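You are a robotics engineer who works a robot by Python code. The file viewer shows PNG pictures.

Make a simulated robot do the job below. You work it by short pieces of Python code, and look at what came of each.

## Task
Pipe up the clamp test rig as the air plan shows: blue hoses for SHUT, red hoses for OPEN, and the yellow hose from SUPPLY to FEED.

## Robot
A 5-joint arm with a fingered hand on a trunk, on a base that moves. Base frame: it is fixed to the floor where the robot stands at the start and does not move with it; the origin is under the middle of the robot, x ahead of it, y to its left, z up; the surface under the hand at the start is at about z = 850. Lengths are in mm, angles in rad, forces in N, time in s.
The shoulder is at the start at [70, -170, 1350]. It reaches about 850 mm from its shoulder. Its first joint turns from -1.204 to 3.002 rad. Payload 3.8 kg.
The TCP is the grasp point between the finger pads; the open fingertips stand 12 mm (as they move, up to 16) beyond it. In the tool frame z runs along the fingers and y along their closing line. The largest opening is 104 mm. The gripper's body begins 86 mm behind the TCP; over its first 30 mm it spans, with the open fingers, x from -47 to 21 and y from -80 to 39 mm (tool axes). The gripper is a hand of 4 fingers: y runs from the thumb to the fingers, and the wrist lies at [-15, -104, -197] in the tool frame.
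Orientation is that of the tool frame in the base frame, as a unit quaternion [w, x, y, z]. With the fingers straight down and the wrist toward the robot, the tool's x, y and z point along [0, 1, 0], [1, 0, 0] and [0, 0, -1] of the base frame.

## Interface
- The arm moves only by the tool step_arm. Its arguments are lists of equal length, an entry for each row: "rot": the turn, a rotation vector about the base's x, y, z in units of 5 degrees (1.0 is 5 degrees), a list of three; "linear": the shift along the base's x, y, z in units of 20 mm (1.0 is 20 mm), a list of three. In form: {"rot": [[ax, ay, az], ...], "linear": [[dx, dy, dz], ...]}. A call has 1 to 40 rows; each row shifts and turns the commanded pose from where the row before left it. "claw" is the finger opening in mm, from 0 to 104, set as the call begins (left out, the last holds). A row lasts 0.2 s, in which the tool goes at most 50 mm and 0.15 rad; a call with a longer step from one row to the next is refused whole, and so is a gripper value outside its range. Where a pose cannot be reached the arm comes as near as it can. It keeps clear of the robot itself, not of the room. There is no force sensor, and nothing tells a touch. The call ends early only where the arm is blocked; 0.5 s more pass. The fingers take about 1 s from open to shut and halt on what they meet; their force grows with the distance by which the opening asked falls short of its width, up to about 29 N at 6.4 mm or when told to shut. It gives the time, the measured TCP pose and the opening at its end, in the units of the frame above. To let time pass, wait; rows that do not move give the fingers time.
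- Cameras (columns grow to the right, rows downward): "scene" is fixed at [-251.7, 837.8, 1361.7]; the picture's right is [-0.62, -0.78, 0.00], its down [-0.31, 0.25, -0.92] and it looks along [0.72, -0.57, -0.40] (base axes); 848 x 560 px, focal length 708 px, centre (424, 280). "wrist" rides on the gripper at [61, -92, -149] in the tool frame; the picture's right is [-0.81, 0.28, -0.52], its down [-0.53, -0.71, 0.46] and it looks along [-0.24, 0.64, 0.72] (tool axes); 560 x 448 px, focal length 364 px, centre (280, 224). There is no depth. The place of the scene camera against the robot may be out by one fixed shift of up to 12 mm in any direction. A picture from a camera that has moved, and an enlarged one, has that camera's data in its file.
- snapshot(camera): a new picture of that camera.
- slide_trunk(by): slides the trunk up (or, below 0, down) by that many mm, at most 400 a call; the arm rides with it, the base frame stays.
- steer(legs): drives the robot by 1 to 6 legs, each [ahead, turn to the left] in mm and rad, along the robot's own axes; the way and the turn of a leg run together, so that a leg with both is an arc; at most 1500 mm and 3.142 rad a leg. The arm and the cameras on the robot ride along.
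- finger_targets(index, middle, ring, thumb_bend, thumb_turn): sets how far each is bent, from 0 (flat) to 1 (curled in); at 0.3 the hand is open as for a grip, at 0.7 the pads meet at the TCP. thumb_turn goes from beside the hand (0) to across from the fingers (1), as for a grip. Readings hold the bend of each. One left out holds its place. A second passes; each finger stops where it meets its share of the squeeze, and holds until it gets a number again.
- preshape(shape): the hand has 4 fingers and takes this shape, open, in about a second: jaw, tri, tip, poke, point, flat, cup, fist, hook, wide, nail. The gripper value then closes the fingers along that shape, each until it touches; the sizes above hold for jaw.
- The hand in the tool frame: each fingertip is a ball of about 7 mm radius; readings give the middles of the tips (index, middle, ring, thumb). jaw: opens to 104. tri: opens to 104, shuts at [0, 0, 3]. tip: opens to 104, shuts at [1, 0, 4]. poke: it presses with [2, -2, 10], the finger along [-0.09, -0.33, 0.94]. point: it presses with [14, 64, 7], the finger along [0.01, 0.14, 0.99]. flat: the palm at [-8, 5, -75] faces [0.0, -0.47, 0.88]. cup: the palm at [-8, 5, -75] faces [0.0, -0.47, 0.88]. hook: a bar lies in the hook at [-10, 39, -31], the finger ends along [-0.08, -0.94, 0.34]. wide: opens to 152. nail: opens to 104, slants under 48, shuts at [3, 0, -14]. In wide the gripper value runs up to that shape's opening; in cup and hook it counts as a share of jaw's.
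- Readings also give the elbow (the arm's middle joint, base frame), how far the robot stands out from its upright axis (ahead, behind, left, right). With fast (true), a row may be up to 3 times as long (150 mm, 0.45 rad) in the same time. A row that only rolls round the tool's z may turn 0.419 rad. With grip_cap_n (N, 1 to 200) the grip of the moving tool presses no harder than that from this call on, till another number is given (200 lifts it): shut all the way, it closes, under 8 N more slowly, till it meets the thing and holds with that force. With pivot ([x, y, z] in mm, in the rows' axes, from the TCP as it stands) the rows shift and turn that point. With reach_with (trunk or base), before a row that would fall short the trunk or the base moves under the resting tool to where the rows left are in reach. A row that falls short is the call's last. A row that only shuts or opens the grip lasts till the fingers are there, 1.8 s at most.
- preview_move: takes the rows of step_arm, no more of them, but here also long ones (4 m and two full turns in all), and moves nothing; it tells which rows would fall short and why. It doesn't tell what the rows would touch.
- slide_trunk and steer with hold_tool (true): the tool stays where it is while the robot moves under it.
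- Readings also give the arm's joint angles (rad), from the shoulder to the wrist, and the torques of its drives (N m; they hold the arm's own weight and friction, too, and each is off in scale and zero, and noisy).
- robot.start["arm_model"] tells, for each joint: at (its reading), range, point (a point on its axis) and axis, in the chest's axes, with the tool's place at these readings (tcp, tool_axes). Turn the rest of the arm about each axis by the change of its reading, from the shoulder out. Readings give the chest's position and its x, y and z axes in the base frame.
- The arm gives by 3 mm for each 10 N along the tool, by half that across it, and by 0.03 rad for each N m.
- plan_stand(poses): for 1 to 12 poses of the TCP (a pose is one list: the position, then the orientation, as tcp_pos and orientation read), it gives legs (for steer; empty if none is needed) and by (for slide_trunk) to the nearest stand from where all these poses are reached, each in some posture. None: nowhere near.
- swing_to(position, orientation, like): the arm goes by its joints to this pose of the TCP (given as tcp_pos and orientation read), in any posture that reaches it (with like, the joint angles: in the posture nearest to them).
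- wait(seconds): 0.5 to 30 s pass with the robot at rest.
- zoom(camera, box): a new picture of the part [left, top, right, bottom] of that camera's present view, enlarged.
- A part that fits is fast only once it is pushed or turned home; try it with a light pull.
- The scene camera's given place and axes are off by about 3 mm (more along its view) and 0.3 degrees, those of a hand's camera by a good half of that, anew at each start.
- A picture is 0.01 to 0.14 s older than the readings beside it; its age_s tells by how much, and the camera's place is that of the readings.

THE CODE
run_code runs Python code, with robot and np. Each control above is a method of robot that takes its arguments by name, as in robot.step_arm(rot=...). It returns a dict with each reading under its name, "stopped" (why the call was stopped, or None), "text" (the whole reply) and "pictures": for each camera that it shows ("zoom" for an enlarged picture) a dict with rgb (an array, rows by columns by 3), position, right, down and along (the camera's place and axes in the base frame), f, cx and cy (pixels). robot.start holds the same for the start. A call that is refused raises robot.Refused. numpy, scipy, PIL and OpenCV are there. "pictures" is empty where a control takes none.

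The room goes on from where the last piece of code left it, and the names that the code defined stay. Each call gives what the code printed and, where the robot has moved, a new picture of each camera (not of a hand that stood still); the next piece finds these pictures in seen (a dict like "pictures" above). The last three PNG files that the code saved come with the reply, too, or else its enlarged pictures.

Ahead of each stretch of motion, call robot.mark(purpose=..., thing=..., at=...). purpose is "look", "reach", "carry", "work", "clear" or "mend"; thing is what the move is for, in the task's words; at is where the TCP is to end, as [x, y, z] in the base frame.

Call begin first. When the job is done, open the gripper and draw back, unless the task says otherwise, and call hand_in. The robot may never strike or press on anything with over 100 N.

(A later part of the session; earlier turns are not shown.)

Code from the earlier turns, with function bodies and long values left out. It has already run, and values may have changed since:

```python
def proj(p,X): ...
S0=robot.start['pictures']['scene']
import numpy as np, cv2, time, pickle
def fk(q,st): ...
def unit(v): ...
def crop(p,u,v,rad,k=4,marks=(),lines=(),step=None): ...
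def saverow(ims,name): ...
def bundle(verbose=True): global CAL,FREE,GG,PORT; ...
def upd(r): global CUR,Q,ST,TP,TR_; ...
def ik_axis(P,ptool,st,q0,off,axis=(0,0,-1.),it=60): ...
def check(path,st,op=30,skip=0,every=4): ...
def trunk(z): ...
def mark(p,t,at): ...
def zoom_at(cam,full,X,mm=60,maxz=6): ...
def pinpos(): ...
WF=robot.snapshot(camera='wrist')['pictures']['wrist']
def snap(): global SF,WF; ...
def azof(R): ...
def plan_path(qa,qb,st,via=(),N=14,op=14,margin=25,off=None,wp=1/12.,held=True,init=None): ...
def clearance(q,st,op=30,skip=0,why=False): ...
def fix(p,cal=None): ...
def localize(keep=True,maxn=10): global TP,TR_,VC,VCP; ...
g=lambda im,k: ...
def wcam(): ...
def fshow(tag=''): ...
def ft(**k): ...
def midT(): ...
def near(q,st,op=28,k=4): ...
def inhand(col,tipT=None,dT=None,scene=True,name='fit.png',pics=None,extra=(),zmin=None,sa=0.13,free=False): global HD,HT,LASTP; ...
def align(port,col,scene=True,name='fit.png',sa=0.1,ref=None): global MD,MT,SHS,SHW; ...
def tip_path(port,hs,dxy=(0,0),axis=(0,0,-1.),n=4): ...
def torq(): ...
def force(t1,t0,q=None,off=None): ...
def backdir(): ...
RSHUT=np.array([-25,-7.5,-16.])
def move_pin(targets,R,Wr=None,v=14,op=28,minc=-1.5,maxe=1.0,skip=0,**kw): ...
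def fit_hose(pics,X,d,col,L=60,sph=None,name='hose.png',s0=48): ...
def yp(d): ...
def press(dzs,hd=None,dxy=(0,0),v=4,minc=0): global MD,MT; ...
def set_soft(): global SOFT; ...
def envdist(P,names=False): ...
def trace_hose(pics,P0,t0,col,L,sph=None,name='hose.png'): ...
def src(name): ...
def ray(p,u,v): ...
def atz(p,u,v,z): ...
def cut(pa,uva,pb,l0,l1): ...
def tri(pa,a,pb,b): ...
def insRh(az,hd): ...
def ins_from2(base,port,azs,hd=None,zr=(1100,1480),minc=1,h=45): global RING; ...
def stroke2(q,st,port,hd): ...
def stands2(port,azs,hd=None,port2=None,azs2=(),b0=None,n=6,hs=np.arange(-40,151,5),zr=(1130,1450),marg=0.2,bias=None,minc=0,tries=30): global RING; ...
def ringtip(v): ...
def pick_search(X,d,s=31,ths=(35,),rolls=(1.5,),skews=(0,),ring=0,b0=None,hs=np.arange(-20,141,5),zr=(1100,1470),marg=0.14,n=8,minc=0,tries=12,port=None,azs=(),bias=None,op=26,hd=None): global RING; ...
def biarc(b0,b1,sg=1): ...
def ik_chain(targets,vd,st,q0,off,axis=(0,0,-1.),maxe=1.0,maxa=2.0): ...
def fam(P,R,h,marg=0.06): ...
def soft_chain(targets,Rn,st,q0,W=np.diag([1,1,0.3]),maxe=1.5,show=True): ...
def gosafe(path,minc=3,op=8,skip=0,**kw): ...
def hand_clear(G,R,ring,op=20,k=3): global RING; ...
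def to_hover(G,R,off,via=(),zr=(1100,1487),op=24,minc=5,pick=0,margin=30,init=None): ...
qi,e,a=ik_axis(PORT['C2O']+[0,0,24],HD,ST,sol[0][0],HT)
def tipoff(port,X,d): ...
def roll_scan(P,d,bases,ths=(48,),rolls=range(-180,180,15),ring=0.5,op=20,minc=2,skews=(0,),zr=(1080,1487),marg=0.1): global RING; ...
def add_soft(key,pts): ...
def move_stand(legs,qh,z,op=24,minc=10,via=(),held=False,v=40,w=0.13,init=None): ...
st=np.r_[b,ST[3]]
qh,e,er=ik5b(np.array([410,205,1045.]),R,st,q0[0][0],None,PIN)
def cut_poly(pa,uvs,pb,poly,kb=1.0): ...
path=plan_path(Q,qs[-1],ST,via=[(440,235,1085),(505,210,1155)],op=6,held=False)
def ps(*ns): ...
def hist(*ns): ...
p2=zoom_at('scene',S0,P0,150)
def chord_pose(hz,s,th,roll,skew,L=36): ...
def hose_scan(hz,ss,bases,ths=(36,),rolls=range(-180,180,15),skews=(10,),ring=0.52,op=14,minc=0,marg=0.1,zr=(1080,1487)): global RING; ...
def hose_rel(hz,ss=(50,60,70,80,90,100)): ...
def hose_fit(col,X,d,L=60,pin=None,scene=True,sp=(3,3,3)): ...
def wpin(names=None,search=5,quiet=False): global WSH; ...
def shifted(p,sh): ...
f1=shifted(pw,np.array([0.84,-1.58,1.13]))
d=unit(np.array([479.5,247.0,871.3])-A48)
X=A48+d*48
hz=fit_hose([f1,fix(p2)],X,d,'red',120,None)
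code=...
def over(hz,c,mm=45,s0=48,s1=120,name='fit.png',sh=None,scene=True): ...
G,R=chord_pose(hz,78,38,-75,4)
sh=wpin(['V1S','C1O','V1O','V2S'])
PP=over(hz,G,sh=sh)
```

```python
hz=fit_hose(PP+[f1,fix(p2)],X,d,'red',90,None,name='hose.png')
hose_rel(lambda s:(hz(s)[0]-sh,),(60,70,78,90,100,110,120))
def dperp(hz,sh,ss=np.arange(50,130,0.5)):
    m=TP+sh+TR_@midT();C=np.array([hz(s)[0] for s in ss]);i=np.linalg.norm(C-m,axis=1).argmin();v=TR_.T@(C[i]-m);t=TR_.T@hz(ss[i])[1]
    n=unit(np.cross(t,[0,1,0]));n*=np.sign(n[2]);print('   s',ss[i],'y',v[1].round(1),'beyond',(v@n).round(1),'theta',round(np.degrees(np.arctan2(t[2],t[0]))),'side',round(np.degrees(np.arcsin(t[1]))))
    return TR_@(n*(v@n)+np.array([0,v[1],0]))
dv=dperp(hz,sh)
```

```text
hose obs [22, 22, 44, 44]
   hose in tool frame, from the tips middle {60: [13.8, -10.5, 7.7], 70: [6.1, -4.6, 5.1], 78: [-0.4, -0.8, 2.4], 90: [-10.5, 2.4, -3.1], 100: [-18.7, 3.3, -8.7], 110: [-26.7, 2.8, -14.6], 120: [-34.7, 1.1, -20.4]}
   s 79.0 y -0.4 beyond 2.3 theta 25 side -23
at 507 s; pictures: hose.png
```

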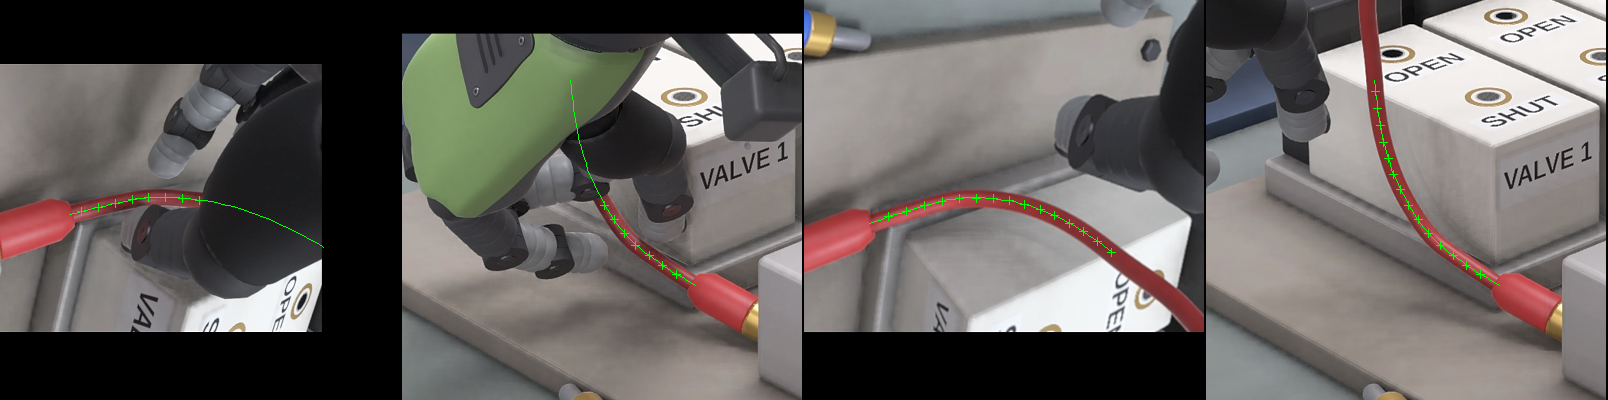

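```python
G2=pinpos()+dv*0.9+TR_[:,1]*1.5
move_pin([G2],TR_,v=6,op=14,minc=-1)
ft(index=0.70,thumb_bend=0.71,thumb_turn=0.965,ring=0.56);upd(robot.wait(seconds=0.5));fshow()
T=np.array([ringtip(v) for v in (0.5,0.6,0.68,0.76)])@TR_.T+TP+sh;print(envdist(T,True))
PP=over(hz,G,sh=sh)
```

```text
end err 0.0 [0. 0. 0.] [('ttip', 'V1', 0.4), ('tip_', 'V1', 5.7), ('itip', 'plate', 11.8)]
path: min clear (0.4, 'ttip', 'V1') at 1.0 self 138 z 894.0 895.0 len 2.0
t 507.1 stopped None tcp [531.2, 268.8, 894.7] op 13.9 st [-61.9, 375.3, 0.615, 1355.4] q [-0.05, 0.52, 1.82, -1.35, -0.47] model-meas [-1.4, -0.4, -1.3] 0.08
   joints allow a turn about the tool's z of : [0.0, 0.0]
   rows 1 end err [-0.5, 0.8, 0.2] [-0.04, 0.02, 0.04]
{'index': 0.7, 'thumb_bend': 0.71, 'thumb_turn': 0.965, 'ring': 0.56} t 508.2 fingers op 4.2 bend [0.66, 0.86, 0.56, 0.7, 0.99] [[5.7, 10.4, 4.4], [-8.8, -14.0, -29.6], [-27.3, 26.8, 0.1], [5.4, -9.8, 3.7]] 
 t 509.0 fingers op 4.4 bend [0.67, 0.86, 0.56, 0.7, 0.99] [[5.7, 10.4, 4.4], [-8.8, -14.0, -29.6], [-27.3, 26.8, 0.1], [5.4, -9.8, 3.7]] 
(array([21.09, 17.57, 14.75, 11.93]), ['V1', 'V1', 'V1', 'V1'])
at 509 s; pictures: scene, wrist, fit.png
```

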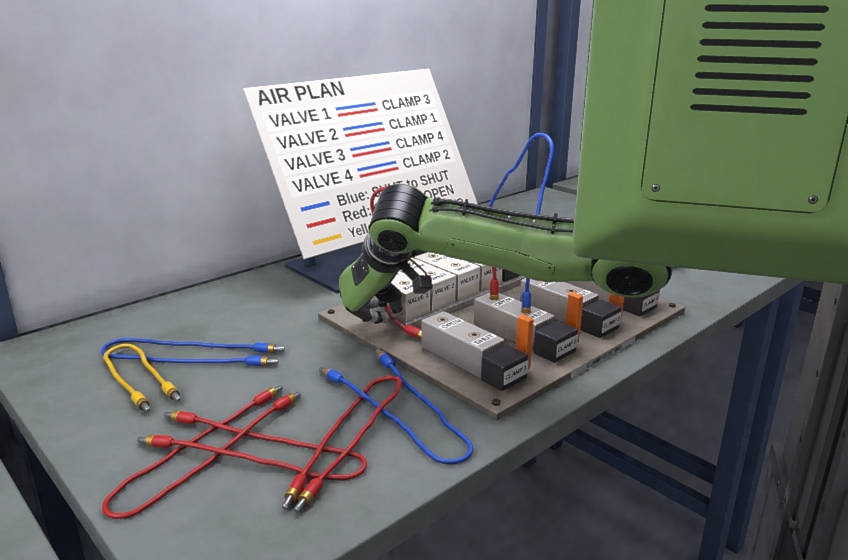

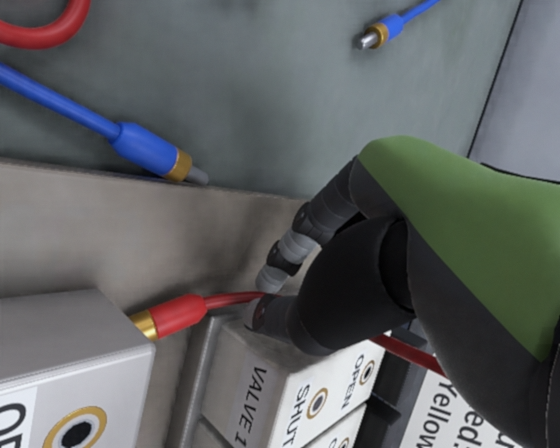

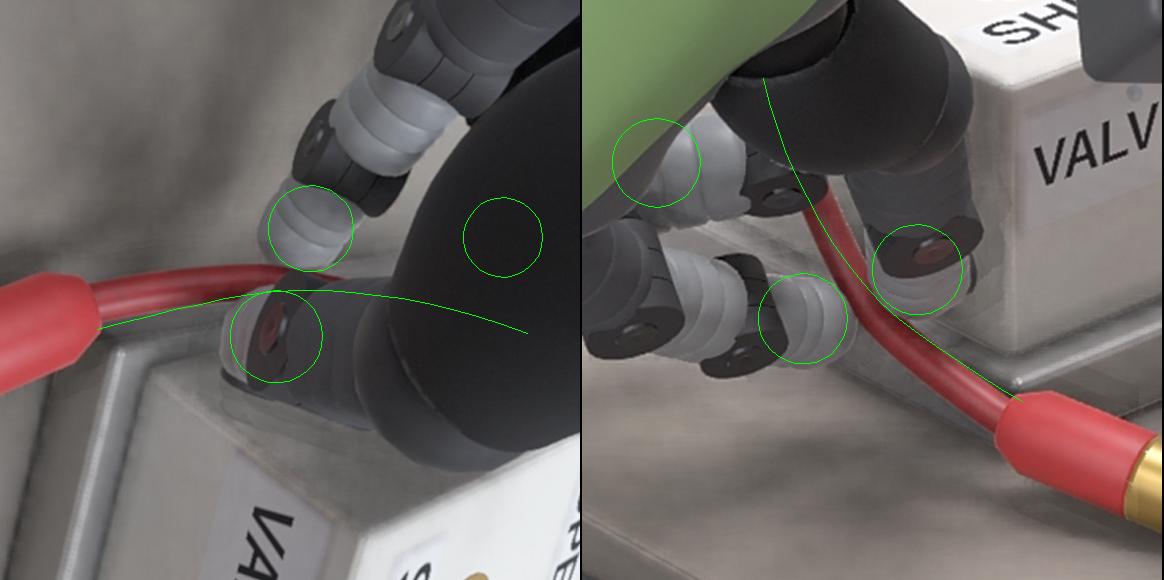

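```python
snap();pw_a=WF
ft(ring=0.79);upd(robot.wait(seconds=0.5));fshow();RING=RSHUT
PP=over(None,G,sh=sh,mm=60)
```

```text
{'ring': 0.79} t 510.1 fingers op 3.8 bend [0.68, 0.86, 0.77, 0.7, 0.99] [[6.1, 9.4, 4.9], [-8.7, -13.6, -30.9], [-26.2, -6.9, -14.7], [5.1, -10.3, 4.2]] 
 t 510.8 fingers op 3.8 bend [0.68, 0.86, 0.77, 0.7, 0.99] [[6.1, 9.4, 4.9], [-8.7, -13.6, -30.9], [-25.1, -6.9, -14.9], [4.1, -10.5, 4.2]]
at 511 s; pictures: scene, wrist, fit.png
```

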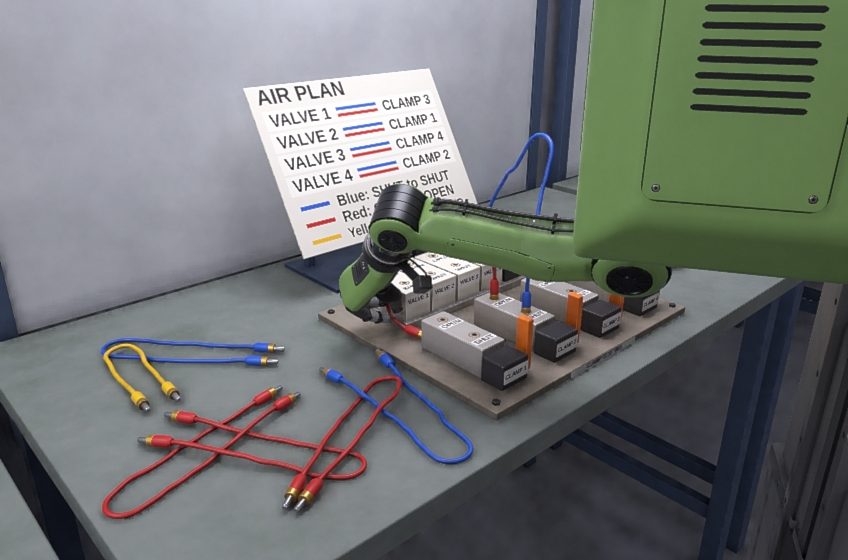

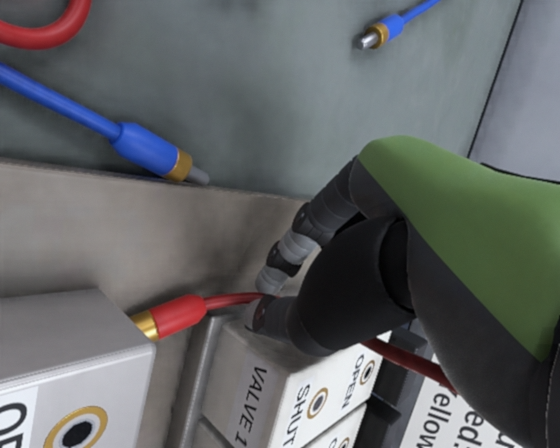

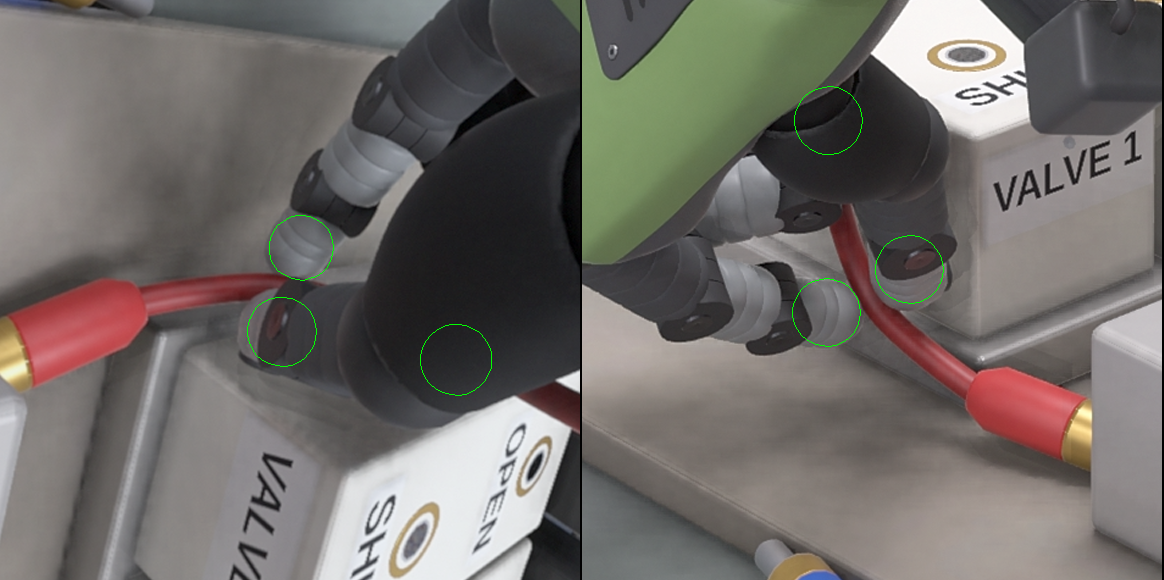

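```python
mark('carry','red hose loose end to VALVE 4 OPEN',PORT['V4O']+[0,0,90])
HT=TR_.T@(X-sh-TP);HD=TR_.T@d
move_pin([pinpos()+[3,5,25],pinpos()+[6,10,75]],TR_,v=20,op=6,minc=0,skip=1)
upd(robot.wait(seconds=0.5));fshow()
PP=over(None,pinpos()+TR_@HD*20,sh=sh,mm=75)
```

```text
end err 0.0 [2.2 1.6 1. ] [('ttip', 'V1', 39.5), ('itip', 'V1', 39.6), ('idip', 'V1', 52.2)]
path: min clear (5.6, 'rtip', 'V1') at 0.0 self 138 z 893.0 968.0 len 76.0
t 512.9 stopped None tcp [536.8, 279.7, 969.8] op 3.8 st [-61.9, 375.2, 0.615, 1355.4] q [0.04, 0.56, 1.97, -1.59, -0.5] model-meas [-0.2, -1.0, -1.0] 0.07
   joints allow a turn about the tool's z of : [0.0, 0.0]
   rows 8 end err [-0.2, 0.8, 0.0] [0.1, -0.21, -0.05]
 t 513.4 fingers op 3.8 bend [0.67, 0.86, 0.78, 0.7, 0.99] [[6.1, 9.4, 4.9], [-8.7, -13.6, -30.9], [-24.5, -7.9, -15.2], [4.9, -9.9, 3.3]]
at 513 s; pictures: scene, wrist, fit.png
```

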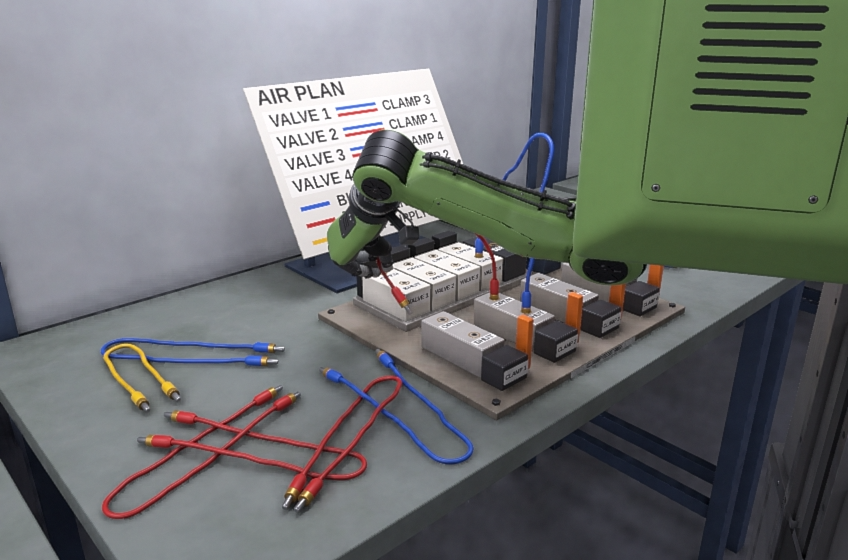

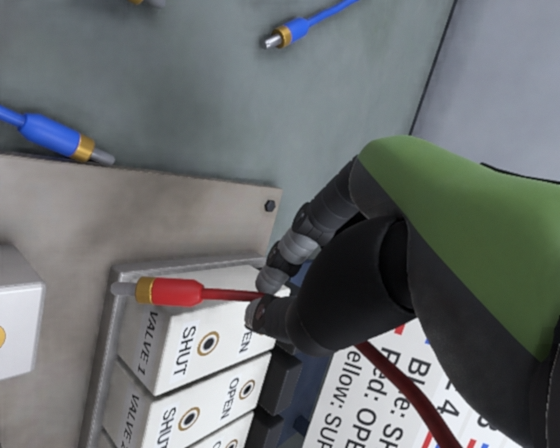

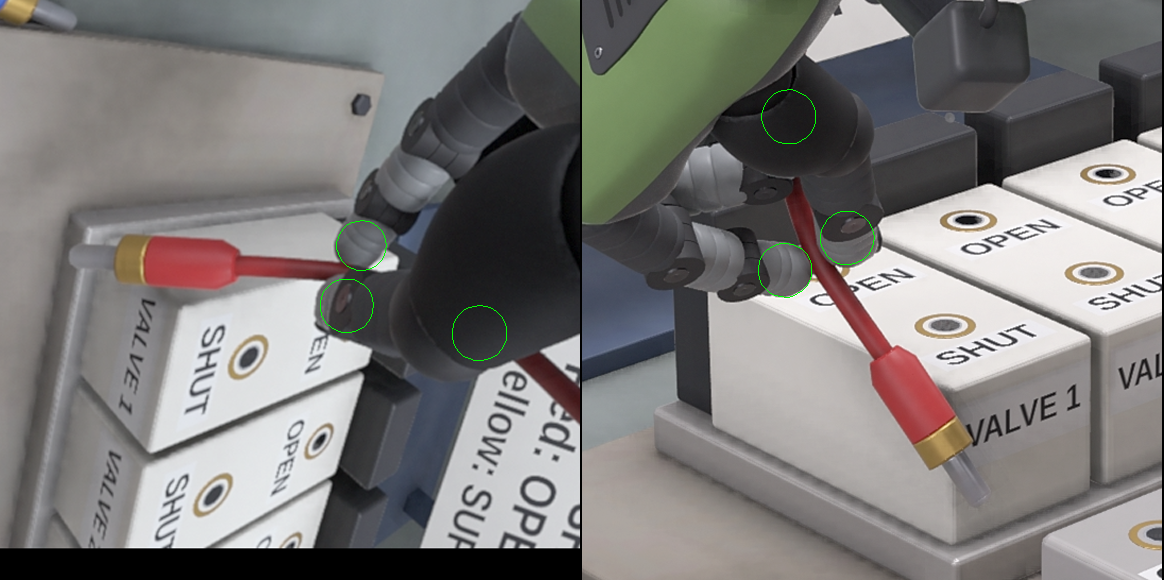

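```python
code='''
def over(hz,c,mm=45,s0=48,s1=120,name='fit.png',sh=None,scene=True,circ=True):
    global OV
    sh=np.zeros(3) if sh is None else sh;ims=[];C=np.array([hz(s)[0] for s in range(s0,s1,4)]) if hz else None;T=np.array(CUR['fingertips'])@TR_.T+TP+sh;an=np.linspace(0,2*np.pi,30);P=[];OV=[]
    for cam in ('wrist','scene')[:1+scene]:
        p=zoom_at(cam,wcam() if cam=='wrist' else S0,c,mm*2.05)
        if p is None: continue
        f=shifted(p,sh if cam=='wrist' else np.zeros(3));P.append(dict(f));f['rgb']=g(f['rgb'],0.75);uv=proj(f,c);k=f['f']/((c-f['position'])@f['along']);rad=mm*k
        cs=[[tuple(a) for a in proj(f,t+7*(np.cos(an)[:,None]*f['right']+np.sin(an)[:,None]*f['down']))] for t in T[[0,2,3]]] if circ else []
        ims.append(crop(f,uv[0],uv[1],rad,290/rad,[],([[tuple(a) for a in proj(f,C)]] if hz else [])+cs));OV.append((P[-1],uv,rad))
    saverow(ims,name);return P
def ouv(u,v):
    i=int(u>581);f,uv,rad=OV[i];return f,(uv[0]+(u-582*i-290)*rad/290,uv[1]+(v-290)*rad/290)
def otri(a,b):
    A,B=tri(*ouv(*a),*ouv(*b));print('   tri',((A+B)/2).round(1),'gap',np.linalg.norm(A-B).round(1));return (A+B)/2
'''
open('lib63.py','w').write(code);exec(code)
PP=over(None,pinpos()+TR_@HD*20,sh=sh,mm=75,name=None) if False else over(None,pinpos()+TR_@HD*20,sh=sh,mm=75,name='x.png')
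a=otri((72,256),(978,498));b=otri((238,266),(884,357));print(np.linalg.norm(a-b))
HD=TR_.T@unit(a-b);HT=TR_.T@(a-sh-TP)
X,d=inhand('red',pics=[shifted(PP[0],-sh),shifted(PP[1],-sh)],free=True)
print(HT,HD)
for b in (ST,):
    print(np.round(b[:3],2),[(a,round(z),round(o[0][0]),o[0][1],o[0][2]) for a,z,q,o in ins_from2(np.array(b[:3],float),'V4O',range(-125,-60,5),hd=HD,minc=-20,h=60)])
```

```text
tri [486.3 259.2 906.1] gap 1.6
   tri [514.7 269.1 938.9] gap 0.1
44.495293940344084
t 513.4 n [52, 37] tip [489.3, 257.9, 902.4] yaw/pitch -155 -52.2 | theta 32.8 side -10.8 op 3.8 s/y/deep {'i': [79.2, 10.9, 0.7], 'm': [106.1, -18.4, -20.4], 'r': [111.9, -12.9, 1.2], 't': [77.4, -8.4, 0.7]}
[ 70.36 -16.1   44.98] [ 0.83 -0.19  0.53]
[-61.9  375.2    0.61] [(-95, 1193, -20, 'fa', 'arch'), (-90, 1228, -8, 'fa', 'arch'), (-85, 1252, 2, 'fa', 'arch'), (-80, 1270, 6, 'tip_', 'plugV4S')]
at 513 s; pictures: x.png, fit.png
```

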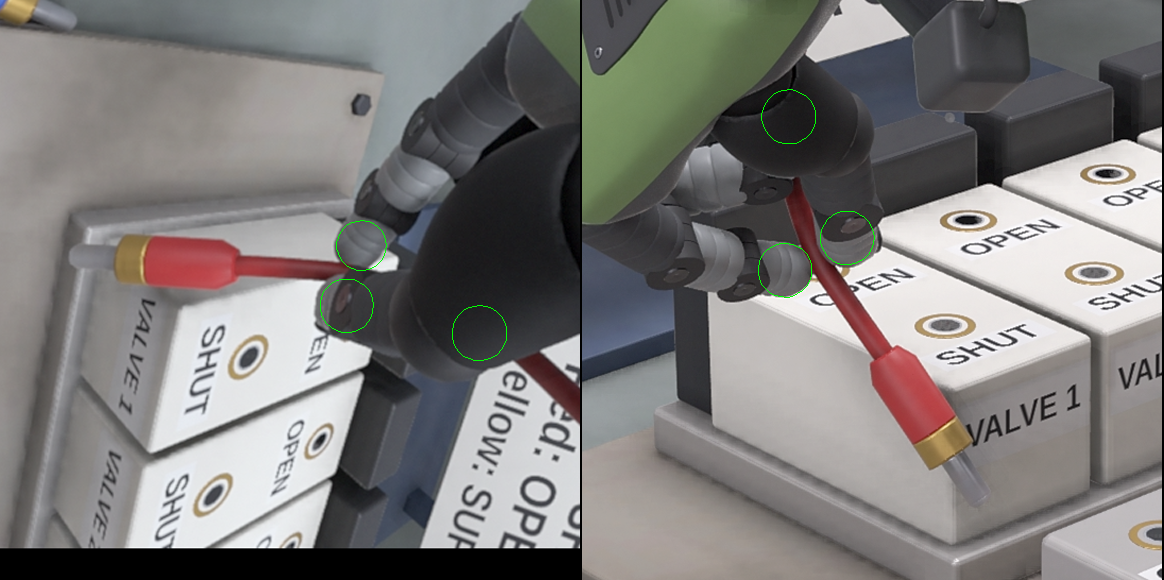

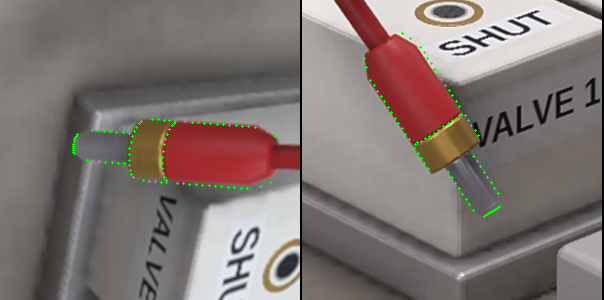

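```python
for hd in (HD,unit(HD+[0,0.1,0])):
  for b in (ST[:3],ST[:3]+[0,0,0.15],ST[:3]+[0,0,0.3],ST[:3]+[0,0,-0.12],(-111,340,0.615),(-141,427,0.52),(-120,430,0.7)):
    print(np.round(b[:3],2),[(a,round(z),round(o[0][0]),o[0][1],o[0][2],round(o[1])) for a,z,q,o in ins_from2(np.array(b[:3],float),'V4O',range(-120,-60,5),hd=hd,minc=-2,h=50)])
  print()
```

```text
[-61.9  375.2    0.61] [(-80, 1260, 6, 'tip_', 'plugV4S', 15)]
[-61.9  375.2    0.76] [(-110, 1267, 2, 'fa', 'arch', 16), (-105, 1287, 11, 'fa', 'arch', 23)]
[-61.9  375.2    0.91] []
[-61.9  375.2    0.49] []
[-111.    340.      0.62] []
[-141.    427.      0.52] [(-80, 1162, 4, 'fa', 'arch', 7)]
[-120.   430.     0.7] [(-105, 1195, 16, 'tip_', 'V4', 6), (-100, 1236, 16, 'tip_', 'plugV4S', 12), (-95, 1263, 11, 'tip_', 'plugV4S', 20), (-90, 1280, 7, 'tip_', 'plugV4S', 23)]

[-61.9  375.2    0.61] [(-85, 1260, -2, 'fa', 'arch', 21), (-80, 1276, 5, 'fa', 'arch', 20), (-75, 1287, 6, 'tip_', 'plugV4S', 18)]
[-61.9  375.2    0.76] [(-110, 1290, 8, 'fa', 'arch', 17)]
[-61.9  375.2    0.91] []
[-61.9  375.2    0.49] []
[-111.    340.      0.62] []
[-141.    427.      0.52] [(-80, 1188, 8, 'tip_', 'plugV4S', 6), (-75, 1231, 4, 'fa', 'arch', 11)]
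[-120.   430.     0.7] [(-105, 1210, 18, 'ipip', 'sol4', 6), (-100, 1254, 16, 'tip_', 'plugV4S', 11), (-95, 1282, 12, 'tip_', 'plugV4S', 19)]
at 513 s; pictures: none, as the robot has not moved
```

```python
S=stands2('V4O',(-110,-105,-100,-95,-90),hd=unit(HD+[0,0.04,0]),n=8,zr=(1200,1400),marg=0.15,minc=9,tries=60,hs=np.arange(20,62,2.5))
```

```text
0 2.11 az -90.0 [-148.27, 354.87, 0.79, 1255.72] [-0.14, 1.23, 1.45, -1.41, 0.62] [[0.0, -0.38], [-88.73, 0.0], [0.0, 0.55]] (10.5, 'tip_', 'plugV4S') 15 []
at 513 s; pictures: none, as the robot has not moved
```

```python
hd=unit(HD+[0,0.03,0])
o=ins_from2(ST[:3],'V4O',(-84,-82,-80,-78),hd=hd,minc=0,h=70);print([(a,round(z),round(o_[0][0]),o_[0][1:3],q.round(2).tolist()) for a,z,q,o_ in o])
az,zi,qi,_=[a for a in o if a[0]==-80][0];st=np.r_[ST[:3],zi]
qh,e,a=ik_axis(PORT['V4O']+[0,0,14],HD,st,qi,HT);print(qh.round(2),e,a,azof(fk(qh,st)[1]),near(qh,st,6,4))
print([ (round(z),clearance(qh,np.r_[ST[:3],z],6,0,True)[:3]) for z in np.linspace(zi,ST[3],5)])
path=plan_path(Q,qh,ST,via=[(560,240,1060)],op=6,wa=3);check(path,ST,6)
for q in path[::25]: t,R_,_,_=fk(q,ST);print((t+R_@HT).round(),yp(R_@HD),round(azof(R_)))
```

```text
[(-84, 1271, 6, ('tip_', 'plugV4S'), [-0.33, 1.32, 1.86, -1.5, 0.74]), (-82, 1278, 6, ('tip_', 'plugV4S'), [-0.39, 1.35, 1.86, -1.46, 0.79])]
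Traceback (most recent call last):
  File "code329", line 3, in <module>
    az,zi,qi,_=[a for a in o if a[0]==-80][0];st=np.r_[ST[:3],zi]
               ~~~~~~~~~~~~~~~~~~~~~~~~~~~^^^
IndexError: list index out of range
at 513 s; pictures: none, as the robot has not moved
```

```python
az,zi,qi,_=o[1];zi=1274;st=np.r_[ST[:3],zi]
qh,e,a=ik_axis(PORT['V4O']+[0,0,14],HD,st,qi,HT);print(qh.round(2),e,a,azof(fk(qh,st)[1]),near(qh,st,6,4))
for h in (0,-15,-45):
    q,e,a=ik_axis(PORT['V4O']+[0,0,h],HD,st,qh,HT);print(h,q.round(2),round(e,1),round(a,1),round(azof(fk(q,st)[1])),near(q,st,6,4))
print([ (round(z),clearance(qh,np.r_[ST[:3],z],6,0,True)[:3]) for z in np.linspace(zi,ST[3],5)])
path=plan_path(Q,qh,ST,via=[(560,240,1060)],op=6,wa=3);check(path,ST,6)
for q in path[::25]: t,R_,_,_=fk(q,ST);print((t+R_@HT).round(),yp(R_@HD),round(azof(R_)))
```

```text
[-0.27  1.31  1.86 -1.57  0.71] 3.854848975821927e-10 8.537736462515939e-07 -80.26196999582078 [('fa', 'arch', 14.8), ('fa', 'arch', 36.7), ('tip_', 'arch', 38.0), ('ttip', 'arch', 46.1)]
0 [-0.37  1.36  1.87 -1.5   0.8 ] 0.0 0.0 -77 [('fa', 'arch', 12.8), ('tip_', 'arch', 31.8), ('fa', 'arch', 39.3), ('tmcp', 'arch', 40.9)]
-15 [-0.51  1.45  1.87 -1.41  0.94] 0.0 0.0 -72 [('fa', 'arch', 13.2), ('tip_', 'arch', 25.6), ('fa', 'arch', 28.5), ('tmcp', 'arch', 33.1)]
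-45 [-0.89  1.73  1.84 -1.31  1.37] 0.0 0.0 -66 [('tip_', 'plugV4S', 10.6), ('fa', 'arch', 18.3), ('itip', 'sol4', 18.7), ('tmcp', 'plugV4S', 21.4)]
[(1274, (14.8, 'fa', 'arch')), (1294, (25.3, 'fa', 'arch')), (1315, (36.7, 'fa', 'arch')), (1335, (49.6, 'fa', 'arch')), (1355, (63.8, 'fa', 'arch'))]
path: min clear (39.6, 'ttip', 'V1') at 0.0 self 143 z 969.0 1105.0 len 308.0
[489. 257. 902.] (-155, -52) -68
[496. 265. 940.] (-163, -59) -68
[515. 249. 968.] (-166, -64) -67
[532. 234. 987.] (-169, -70) -65
[547. 215. 998.] (-174, -74) -66
[ 562.  187. 1007.] (-178, -78) -68
[ 579.  151. 1014.] (176, -82) -72
[ 597.  108. 1018.] (171, -86) -76
at 513 s; pictures: none, as the robot has not moved
```

```python
gosafe(path,minc=10,op=6,v=30,w=0.10)
print(CUR['opening'],CUR['fingertips'])
trunk(ST[3]-40)
X=TP+TR_@HT
PP=over(None,X+[0,0,20],mm=80,circ=False)
```

```text
path: min clear (39.6, 'ttip', 'V1') at 0.0 self 143 z 969.0 1105.0 len 308.0
t 516.6 stopped None tcp [615.5, 59.4, 1107.0] op 3.8 st [-61.7, 375.0, 0.615, 1355.2] q [-0.28, 1.32, 1.86, -1.57, 0.72] model-meas [-1.7, 0.2, -2.0] 0.13
   joints allow a turn about the tool's z of : [0.0, 0.0]
   rows 14 end err [1.6, -1.9, 1.3] [0.01, -0.27, 0.1]
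3.8 [[6.1, 9.4, 4.9], [-9.1, -15.6, -31.2], [-24.5, -7.9, -15.2], [4.9, -9.9, 3.3]]
t 517.8 stopped None tcp [615.0, 60.4, 1066.0] op 3.8 st [-61.9, 375.1, 0.615, 1321.1] q [-0.27, 1.31, 1.86, -1.56, 0.71] model-meas [-1.4, -0.6, 0.4] 0.18
at 518 s; pictures: scene, wrist, fit.png
```

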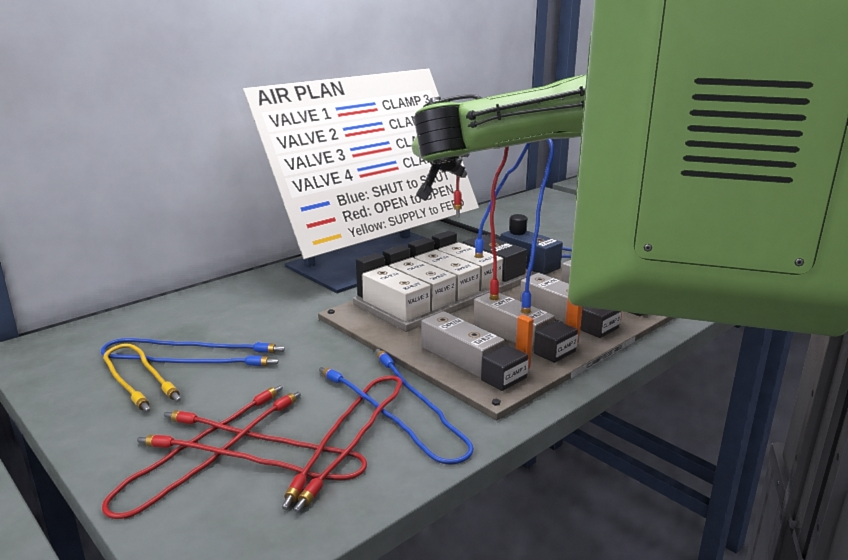

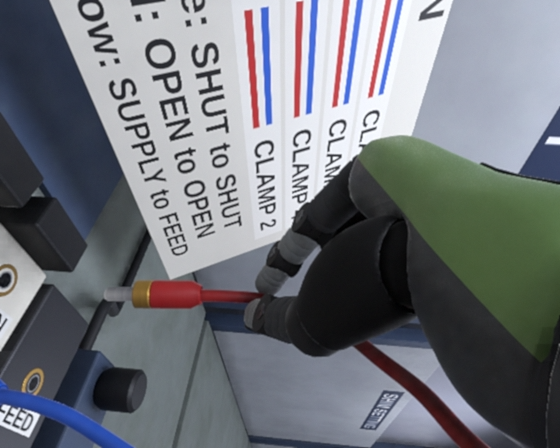

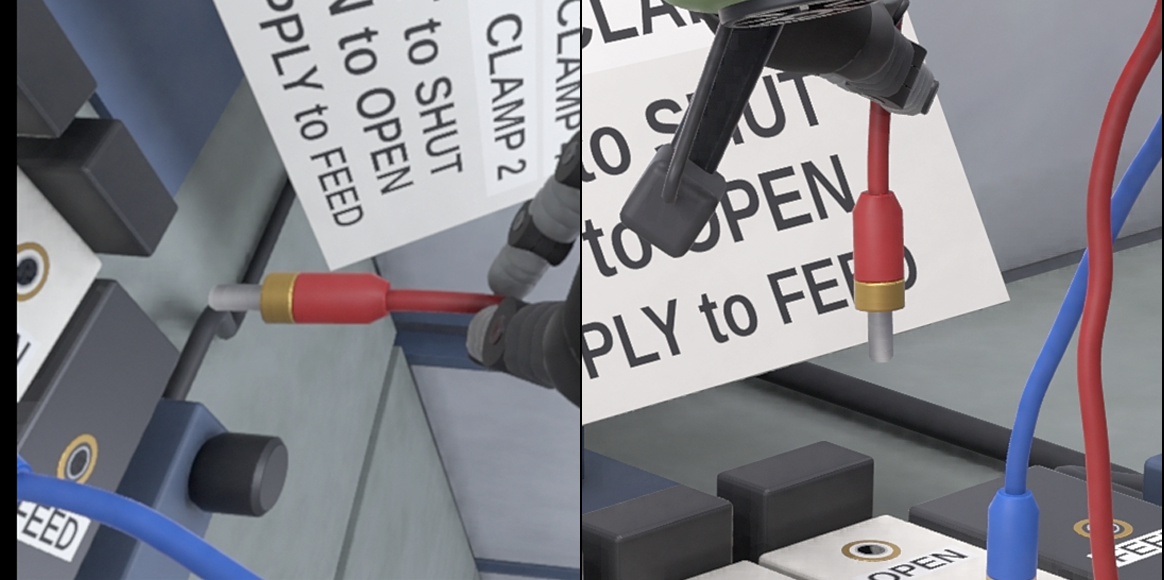

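```python
X,d=inhand('red',sa=0.15,name=None,free=True)
trunk(ST[3]-(X[2]-PORT['V4O'][2]-14))
X,d=align('V4O','red',ref=['FEED','V3O'])
print(near(Q,ST,6,4))
```

```text
t 517.8 n [44, 42] tip [609.8, 61.7, 980.9] yaw/pitch 146 -78.5 | theta 25.9 side -19.7 op 3.8 s/y/deep {'i': [80.3, 2.8, -7.4], 'm': [99.6, -31.8, -31.6], 'r': [108.7, -25.9, -10.8], 't': [75.5, -16.0, -7.4]}
t 518.9 stopped None tcp [615.2, 60.9, 1023.8] op 3.8 st [-60.3, 376.3, 0.615, 1277.1] q [-0.27, 1.31, 1.86, -1.57, 0.71] model-meas [0.2, 0.7, 0.1] 0.02
t 518.9 n [63, 48] tip [609.0, 61.6, 939.4] yaw/pitch 165 -83.1 | theta 30.8 side -17.1 op 3.8 s/y/deep {'i': [79.9, 7.8, -1.5], 'm': [102.7, -26.3, -23.3], 'r': [109.8, -19.6, -2.0], 't': [76.0, -11.2, -1.5]}
   cam shifts [[-0.8, -1.0, 1.8], [-0.1, -0.0, -0.1]] tip-port [-4.19, 0.92, 14.98] tilt [-6.6, 1.8]
[('fa', 'arch', 15.4), ('fa', 'arch', 36.2), ('tip_', 'arch', 40.3), ('ttip', 'arch', 48.3)]
at 519 s; pictures: scene, wrist, fit.png
```

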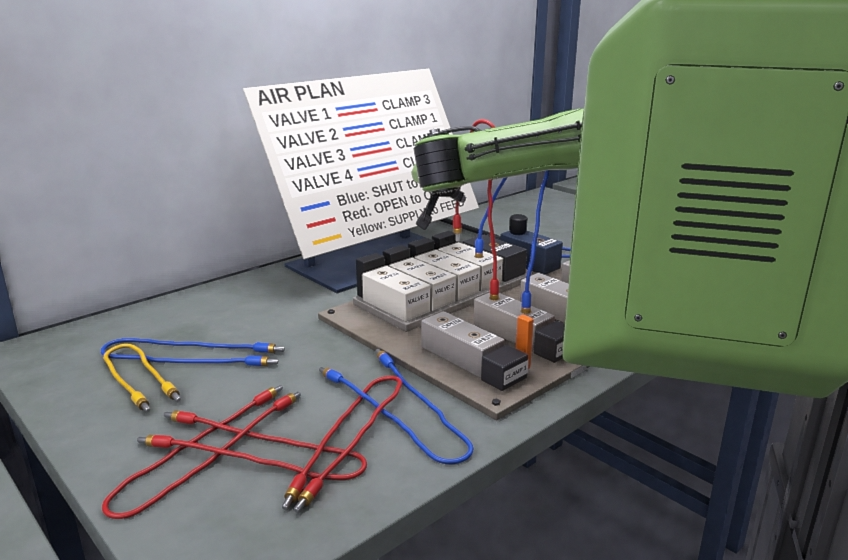

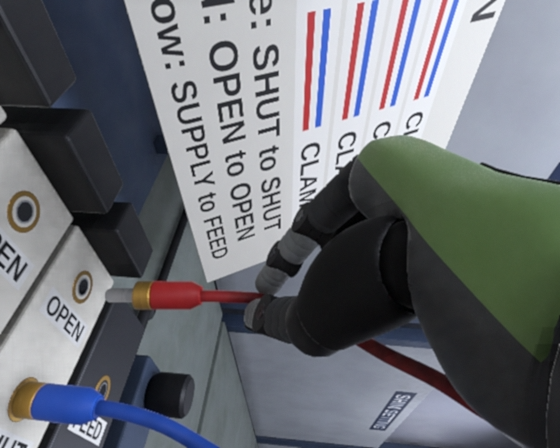

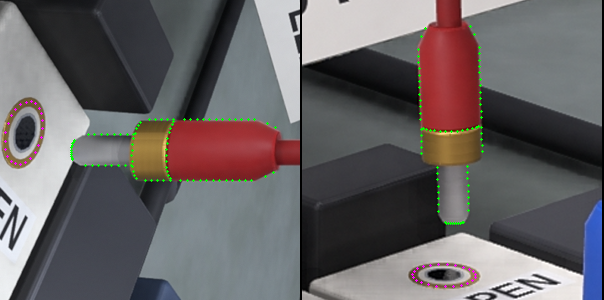

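```python
ax=unit(d*0.6+np.array([0,0,-0.4]))
path=tip_path('V4O',[10,3],axis=ax);print(path[-1].round(2),round(azof(fk(path[-1],ST)[1])))
gosafe(path,minc=2,op=6,skip=1,v=8,w=0.06,acc=4,v1=3)
X,d=align('V4O','red',ref=['FEED','V3O'])
print(near(Q,ST,6,4))
```

```text
[-0.5   1.46  1.89 -1.47  0.98] -73
path: min clear (15.4, 'fa', 'arch') at 0.0 self 249 z 1012.0 1025.0 len 14.0
t 520.0 stopped None tcp [615.5, 58.5, 1012.3] op 3.8 st [-60.1, 376.2, 0.615, 1277.0] q [-0.51, 1.47, 1.88, -1.47, 0.98] model-meas [0.2, 1.7, -0.1] 0.21
   joints allow a turn about the tool's z of : [0.0, 0.0]
   rows 4 end err [0.3, -2.2, 0.3] [-0.24, 0.08, -0.01]
t 520.0 n [65, 48] tip [612.0, 60.1, 927.3] yaw/pitch 160 -84.7 | theta 29.6 side -17.9 op 3.8 s/y/deep {'i': [80.5, 7.7, -0.8], 'm': [102.4, -26.7, -23.2], 'r': [110.0, -20.1, -2.0], 't': [76.3, -11.3, -0.8]}
   cam shifts [[-0.7, -0.9, 1.4], [-0.1, -0.0, -0.1]] tip-port [-1.22, -0.54, 2.94] tilt [-5.0, 1.8]
[('fa', 'arch', 18.6), ('tip_', 'arch', 33.0), ('fa', 'arch', 37.0), ('tmcp', 'arch', 39.6)]
at 520 s; pictures: scene, wrist, fit.png
```

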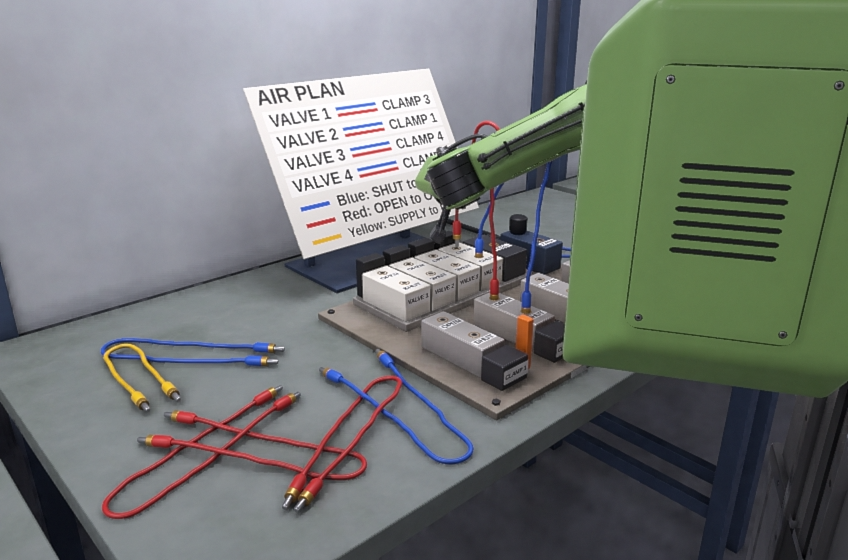

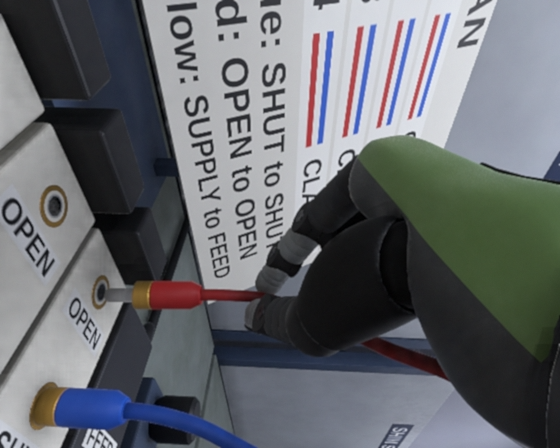

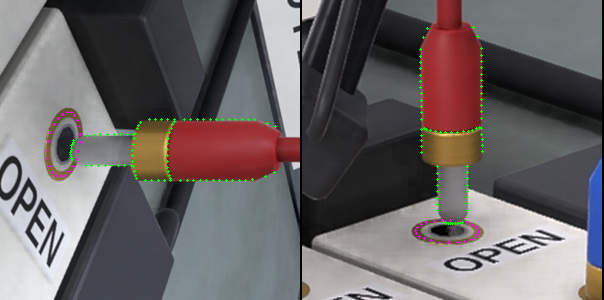

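```python
path=tip_path('V4O',[1.8,0.5],axis=d,dxy=(0.2,0.2));gosafe(path,minc=2,op=6,skip=1,v=4,w=0.05,acc=3,v1=2)
TREF=torq();trunk(ST[3]-8)
HT=HT-HD*0;X,d=align('V4O','red',ref=['V3O','FEED'])
print(force(torq(),TREF),tipoff('V4O',X,d))
```

```text
path: min clear (18.6, 'fa', 'arch') at 0.0 self 257 z 1010.0 1012.0 len 3.0
t 520.9 stopped None tcp [616.9, 59.8, 1009.5] op 3.8 st [-61.8, 375.5, 0.615, 1274.2] q [-0.53, 1.49, 1.88, -1.45, 1.02] model-meas [-1.1, 0.3, -0.8] 0.29
   joints allow a turn about the tool's z of : [0.0, 0.0]
   rows 2 end err [0.0, 0.6, -0.4] [0.21, -0.39, -0.09]
t 521.8 stopped None tcp [617.2, 61.6, 1002.1] op 3.6 st [-62.3, 375.1, 0.615, 1267.8] q [-0.53, 1.49, 1.88, -1.45, 1.02] model-meas [-2.3, -1.0, -0.8] 0.13
t 521.8 n [49, 45] tip [613.0, 61.4, 920.6] yaw/pitch -135 -82.3 | theta 37.5 side -20.0 op 3.6 s/y/deep {'i': [77.1, 6.7, 7.5], 'm': [100.5, -27.7, -13.3], 'r': [105.5, -22.1, 9.0], 't': [72.6, -12.1, 7.5]}
   cam shifts [[-0.4, -0.5, 0.7], [-0.1, -0.0, -0.1]] tip-port [-0.22, 0.73, -3.84] tilt [-5.4, -5.5]
(array([ 0.1, -0.6,  2.3]), array([-0.71,  0.6 ,  0.03, -0.01,  0.04])) (array([-5.57, -0.09]), np.float64(71.21267954267967))
at 522 s; pictures: scene, wrist, fit.png
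```

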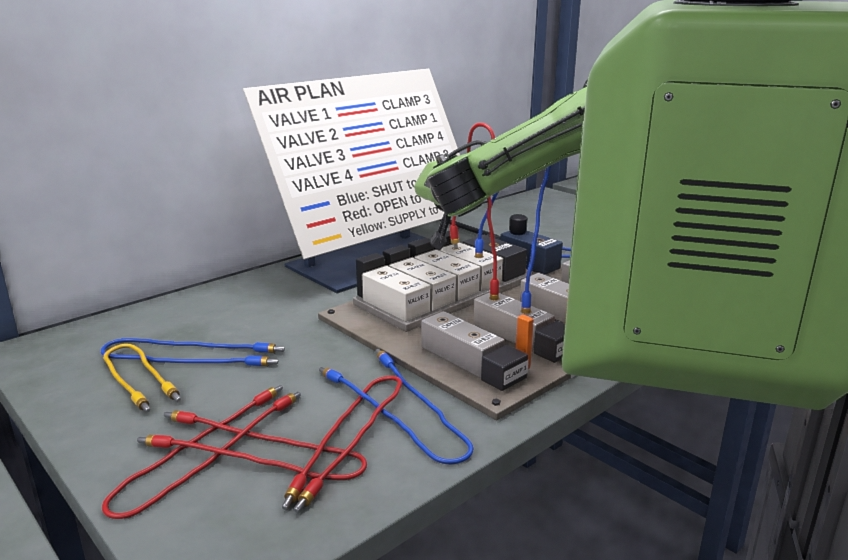

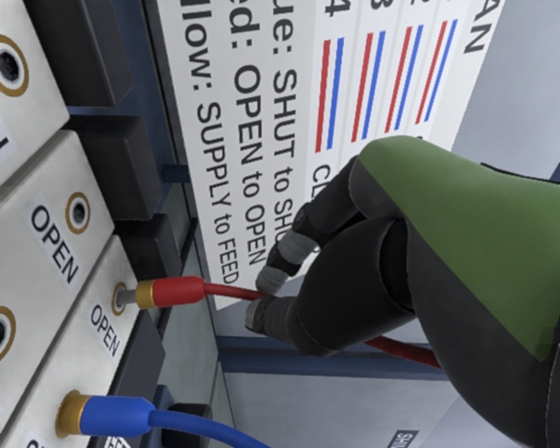

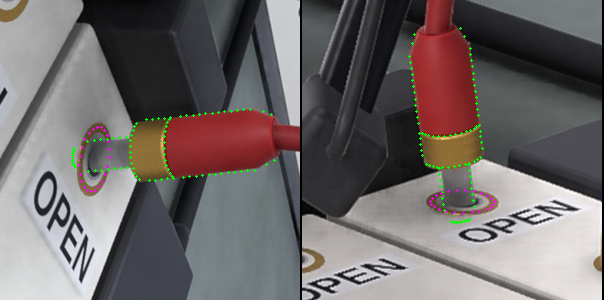

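```python
mark('work','red hose plug into VALVE 4 OPEN',PORT['V4O']+[0,0,30])
ft(index=0.668,thumb_bend=0.688,ring=0.768);upd(robot.wait(seconds=0.5));fshow()
X,d=align('V4O','red',ref=['V3O','FEED'])
print(force(torq(),TREF),tipoff('V4O',X,d))
```

```text
{'index': 0.668, 'thumb_bend': 0.688, 'ring': 0.768} t 523.0 fingers op 8.7 bend [0.66, 0.86, 0.76, 0.68, 0.99] [[6.4, 12.8, 3.5], [-8.3, -14.4, -30.1], [-25.6, -5.4, -10.7], [4.2, -10.2, 2.7]] 
 t 523.6 fingers op 8.7 bend [0.66, 0.86, 0.76, 0.68, 0.99] [[6.4, 12.8, 3.5], [-8.3, -14.4, -30.1], [-25.6, -5.4, -10.7], [4.2, -10.2, 2.7]] 
t 523.6 n [56, 56] tip [612.5, 61.7, 920.7] yaw/pitch 170 -84.0 | theta 30.6 side -19.3 op 8.7 s/y/deep {'i': [77.7, 9.6, -1.4], 'm': [96.7, -25.5, -23.5], 'r': [104.5, -19.2, 2.1], 't': [72.2, -12.9, -1.4]}
   cam shifts [[-0.5, -0.7, 1.0], [-0.1, -0.0, -0.1]] tip-port [-0.71, 1.02, -3.71] tilt [-5.9, 1.0]
(array([ 0.6, -0.5, -0.5]), array([-0.21,  0.18,  0.01, -0.02,  0.04])) (array([-5.07, -0.73]), np.float64(71.0574208325329))
at 524 s; pictures: scene, wrist, fit.png
```

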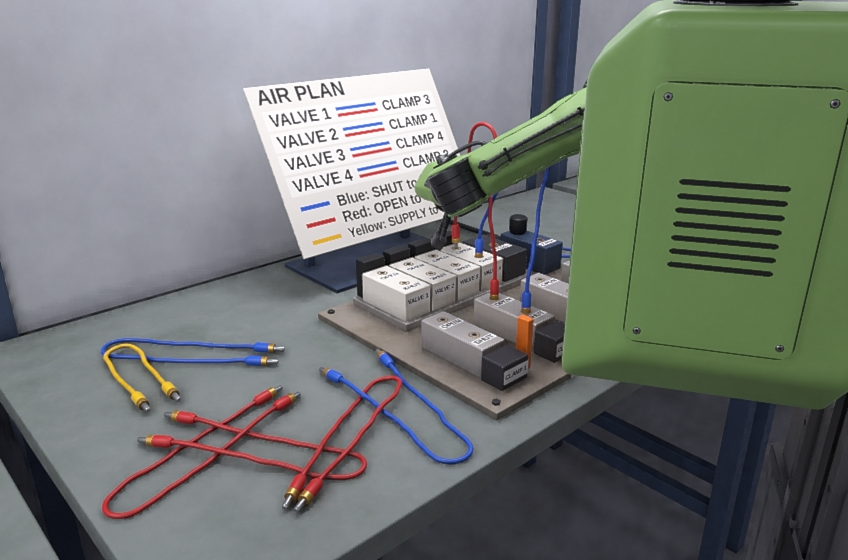

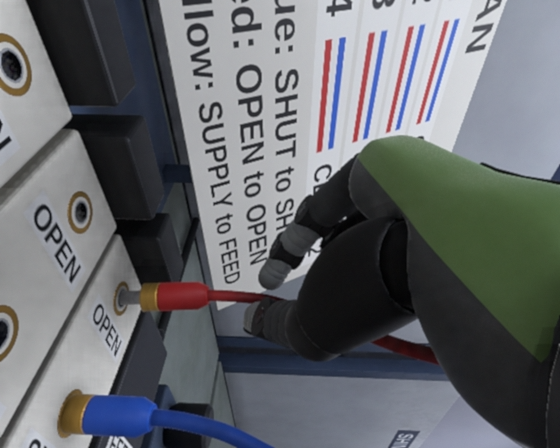

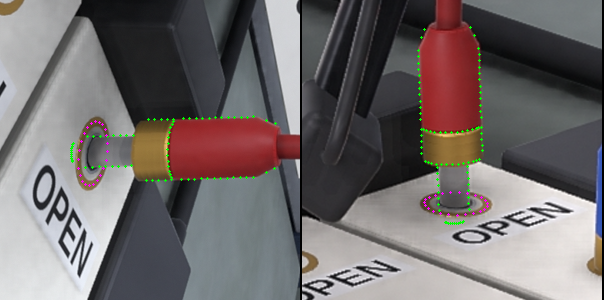

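```python
press([-2,-4],dxy=(-3.5,-0.5),v=4)
trunk(ST[3]-14)
HT=TR_.T@(PORT['V4O']+[0,0,-3.7]-TP);HD=TR_.T@unit(PORT['V4O']-(TP+TR_@midT()))
X,d=align('V4O','red',ref=['V3O','FEED'])
print(force(torq(),TREF),tipoff('V4O',X,d),Q.round(2),near(Q,ST,6,4))
```

```text
t 524.5 tcp [612.1, 60.8, 997.9] op 8.8 torq [ 3.21 14.14  0.67 -0.07  0.15] F [-0.6  0.3  1.5]
t 525.6 stopped None tcp [611.6, 61.2, 984.9] op 9.2 st [-61.9, 374.4, 0.615, 1255.2] q [-0.56, 1.51, 1.89, -1.46, 1.05] model-meas [0.2, -1.8, 0.3] 0.2
t 525.6 n [30, 32] tip [614.2, 60.2, 922.7] yaw/pitch -110 -83.4 | theta 38.6 side -17.0 op 9.2 s/y/deep {'i': [58.7, 8.4, 4.0], 'm': [81.8, -26.5, -14.2], 'r': [85.8, -19.6, 10.8], 't': [54.1, -14.2, 4.0]}
   cam shifts [[-0.7, -0.9, 0.3], [-0.0, -0.0, -0.1]] tip-port [1.02, -0.43, -1.71] tilt [-2.2, -6.2]
(array([0.3, 0.2, 2.3]), array([-0.33,  0.27,  0.01, -0.02,  0.05])) (array([-1.08, -1.24]), np.float64(54.860208879980064)) [-0.56  1.51  1.89 -1.46  1.05] [('fa', 'arch', 8.4), ('tip_', 'arch', 21.5), ('fa', 'arch', 25.5), ('tmcp', 'arch', 30.0)]
at 526 s; pictures: scene, wrist, fit.png
```

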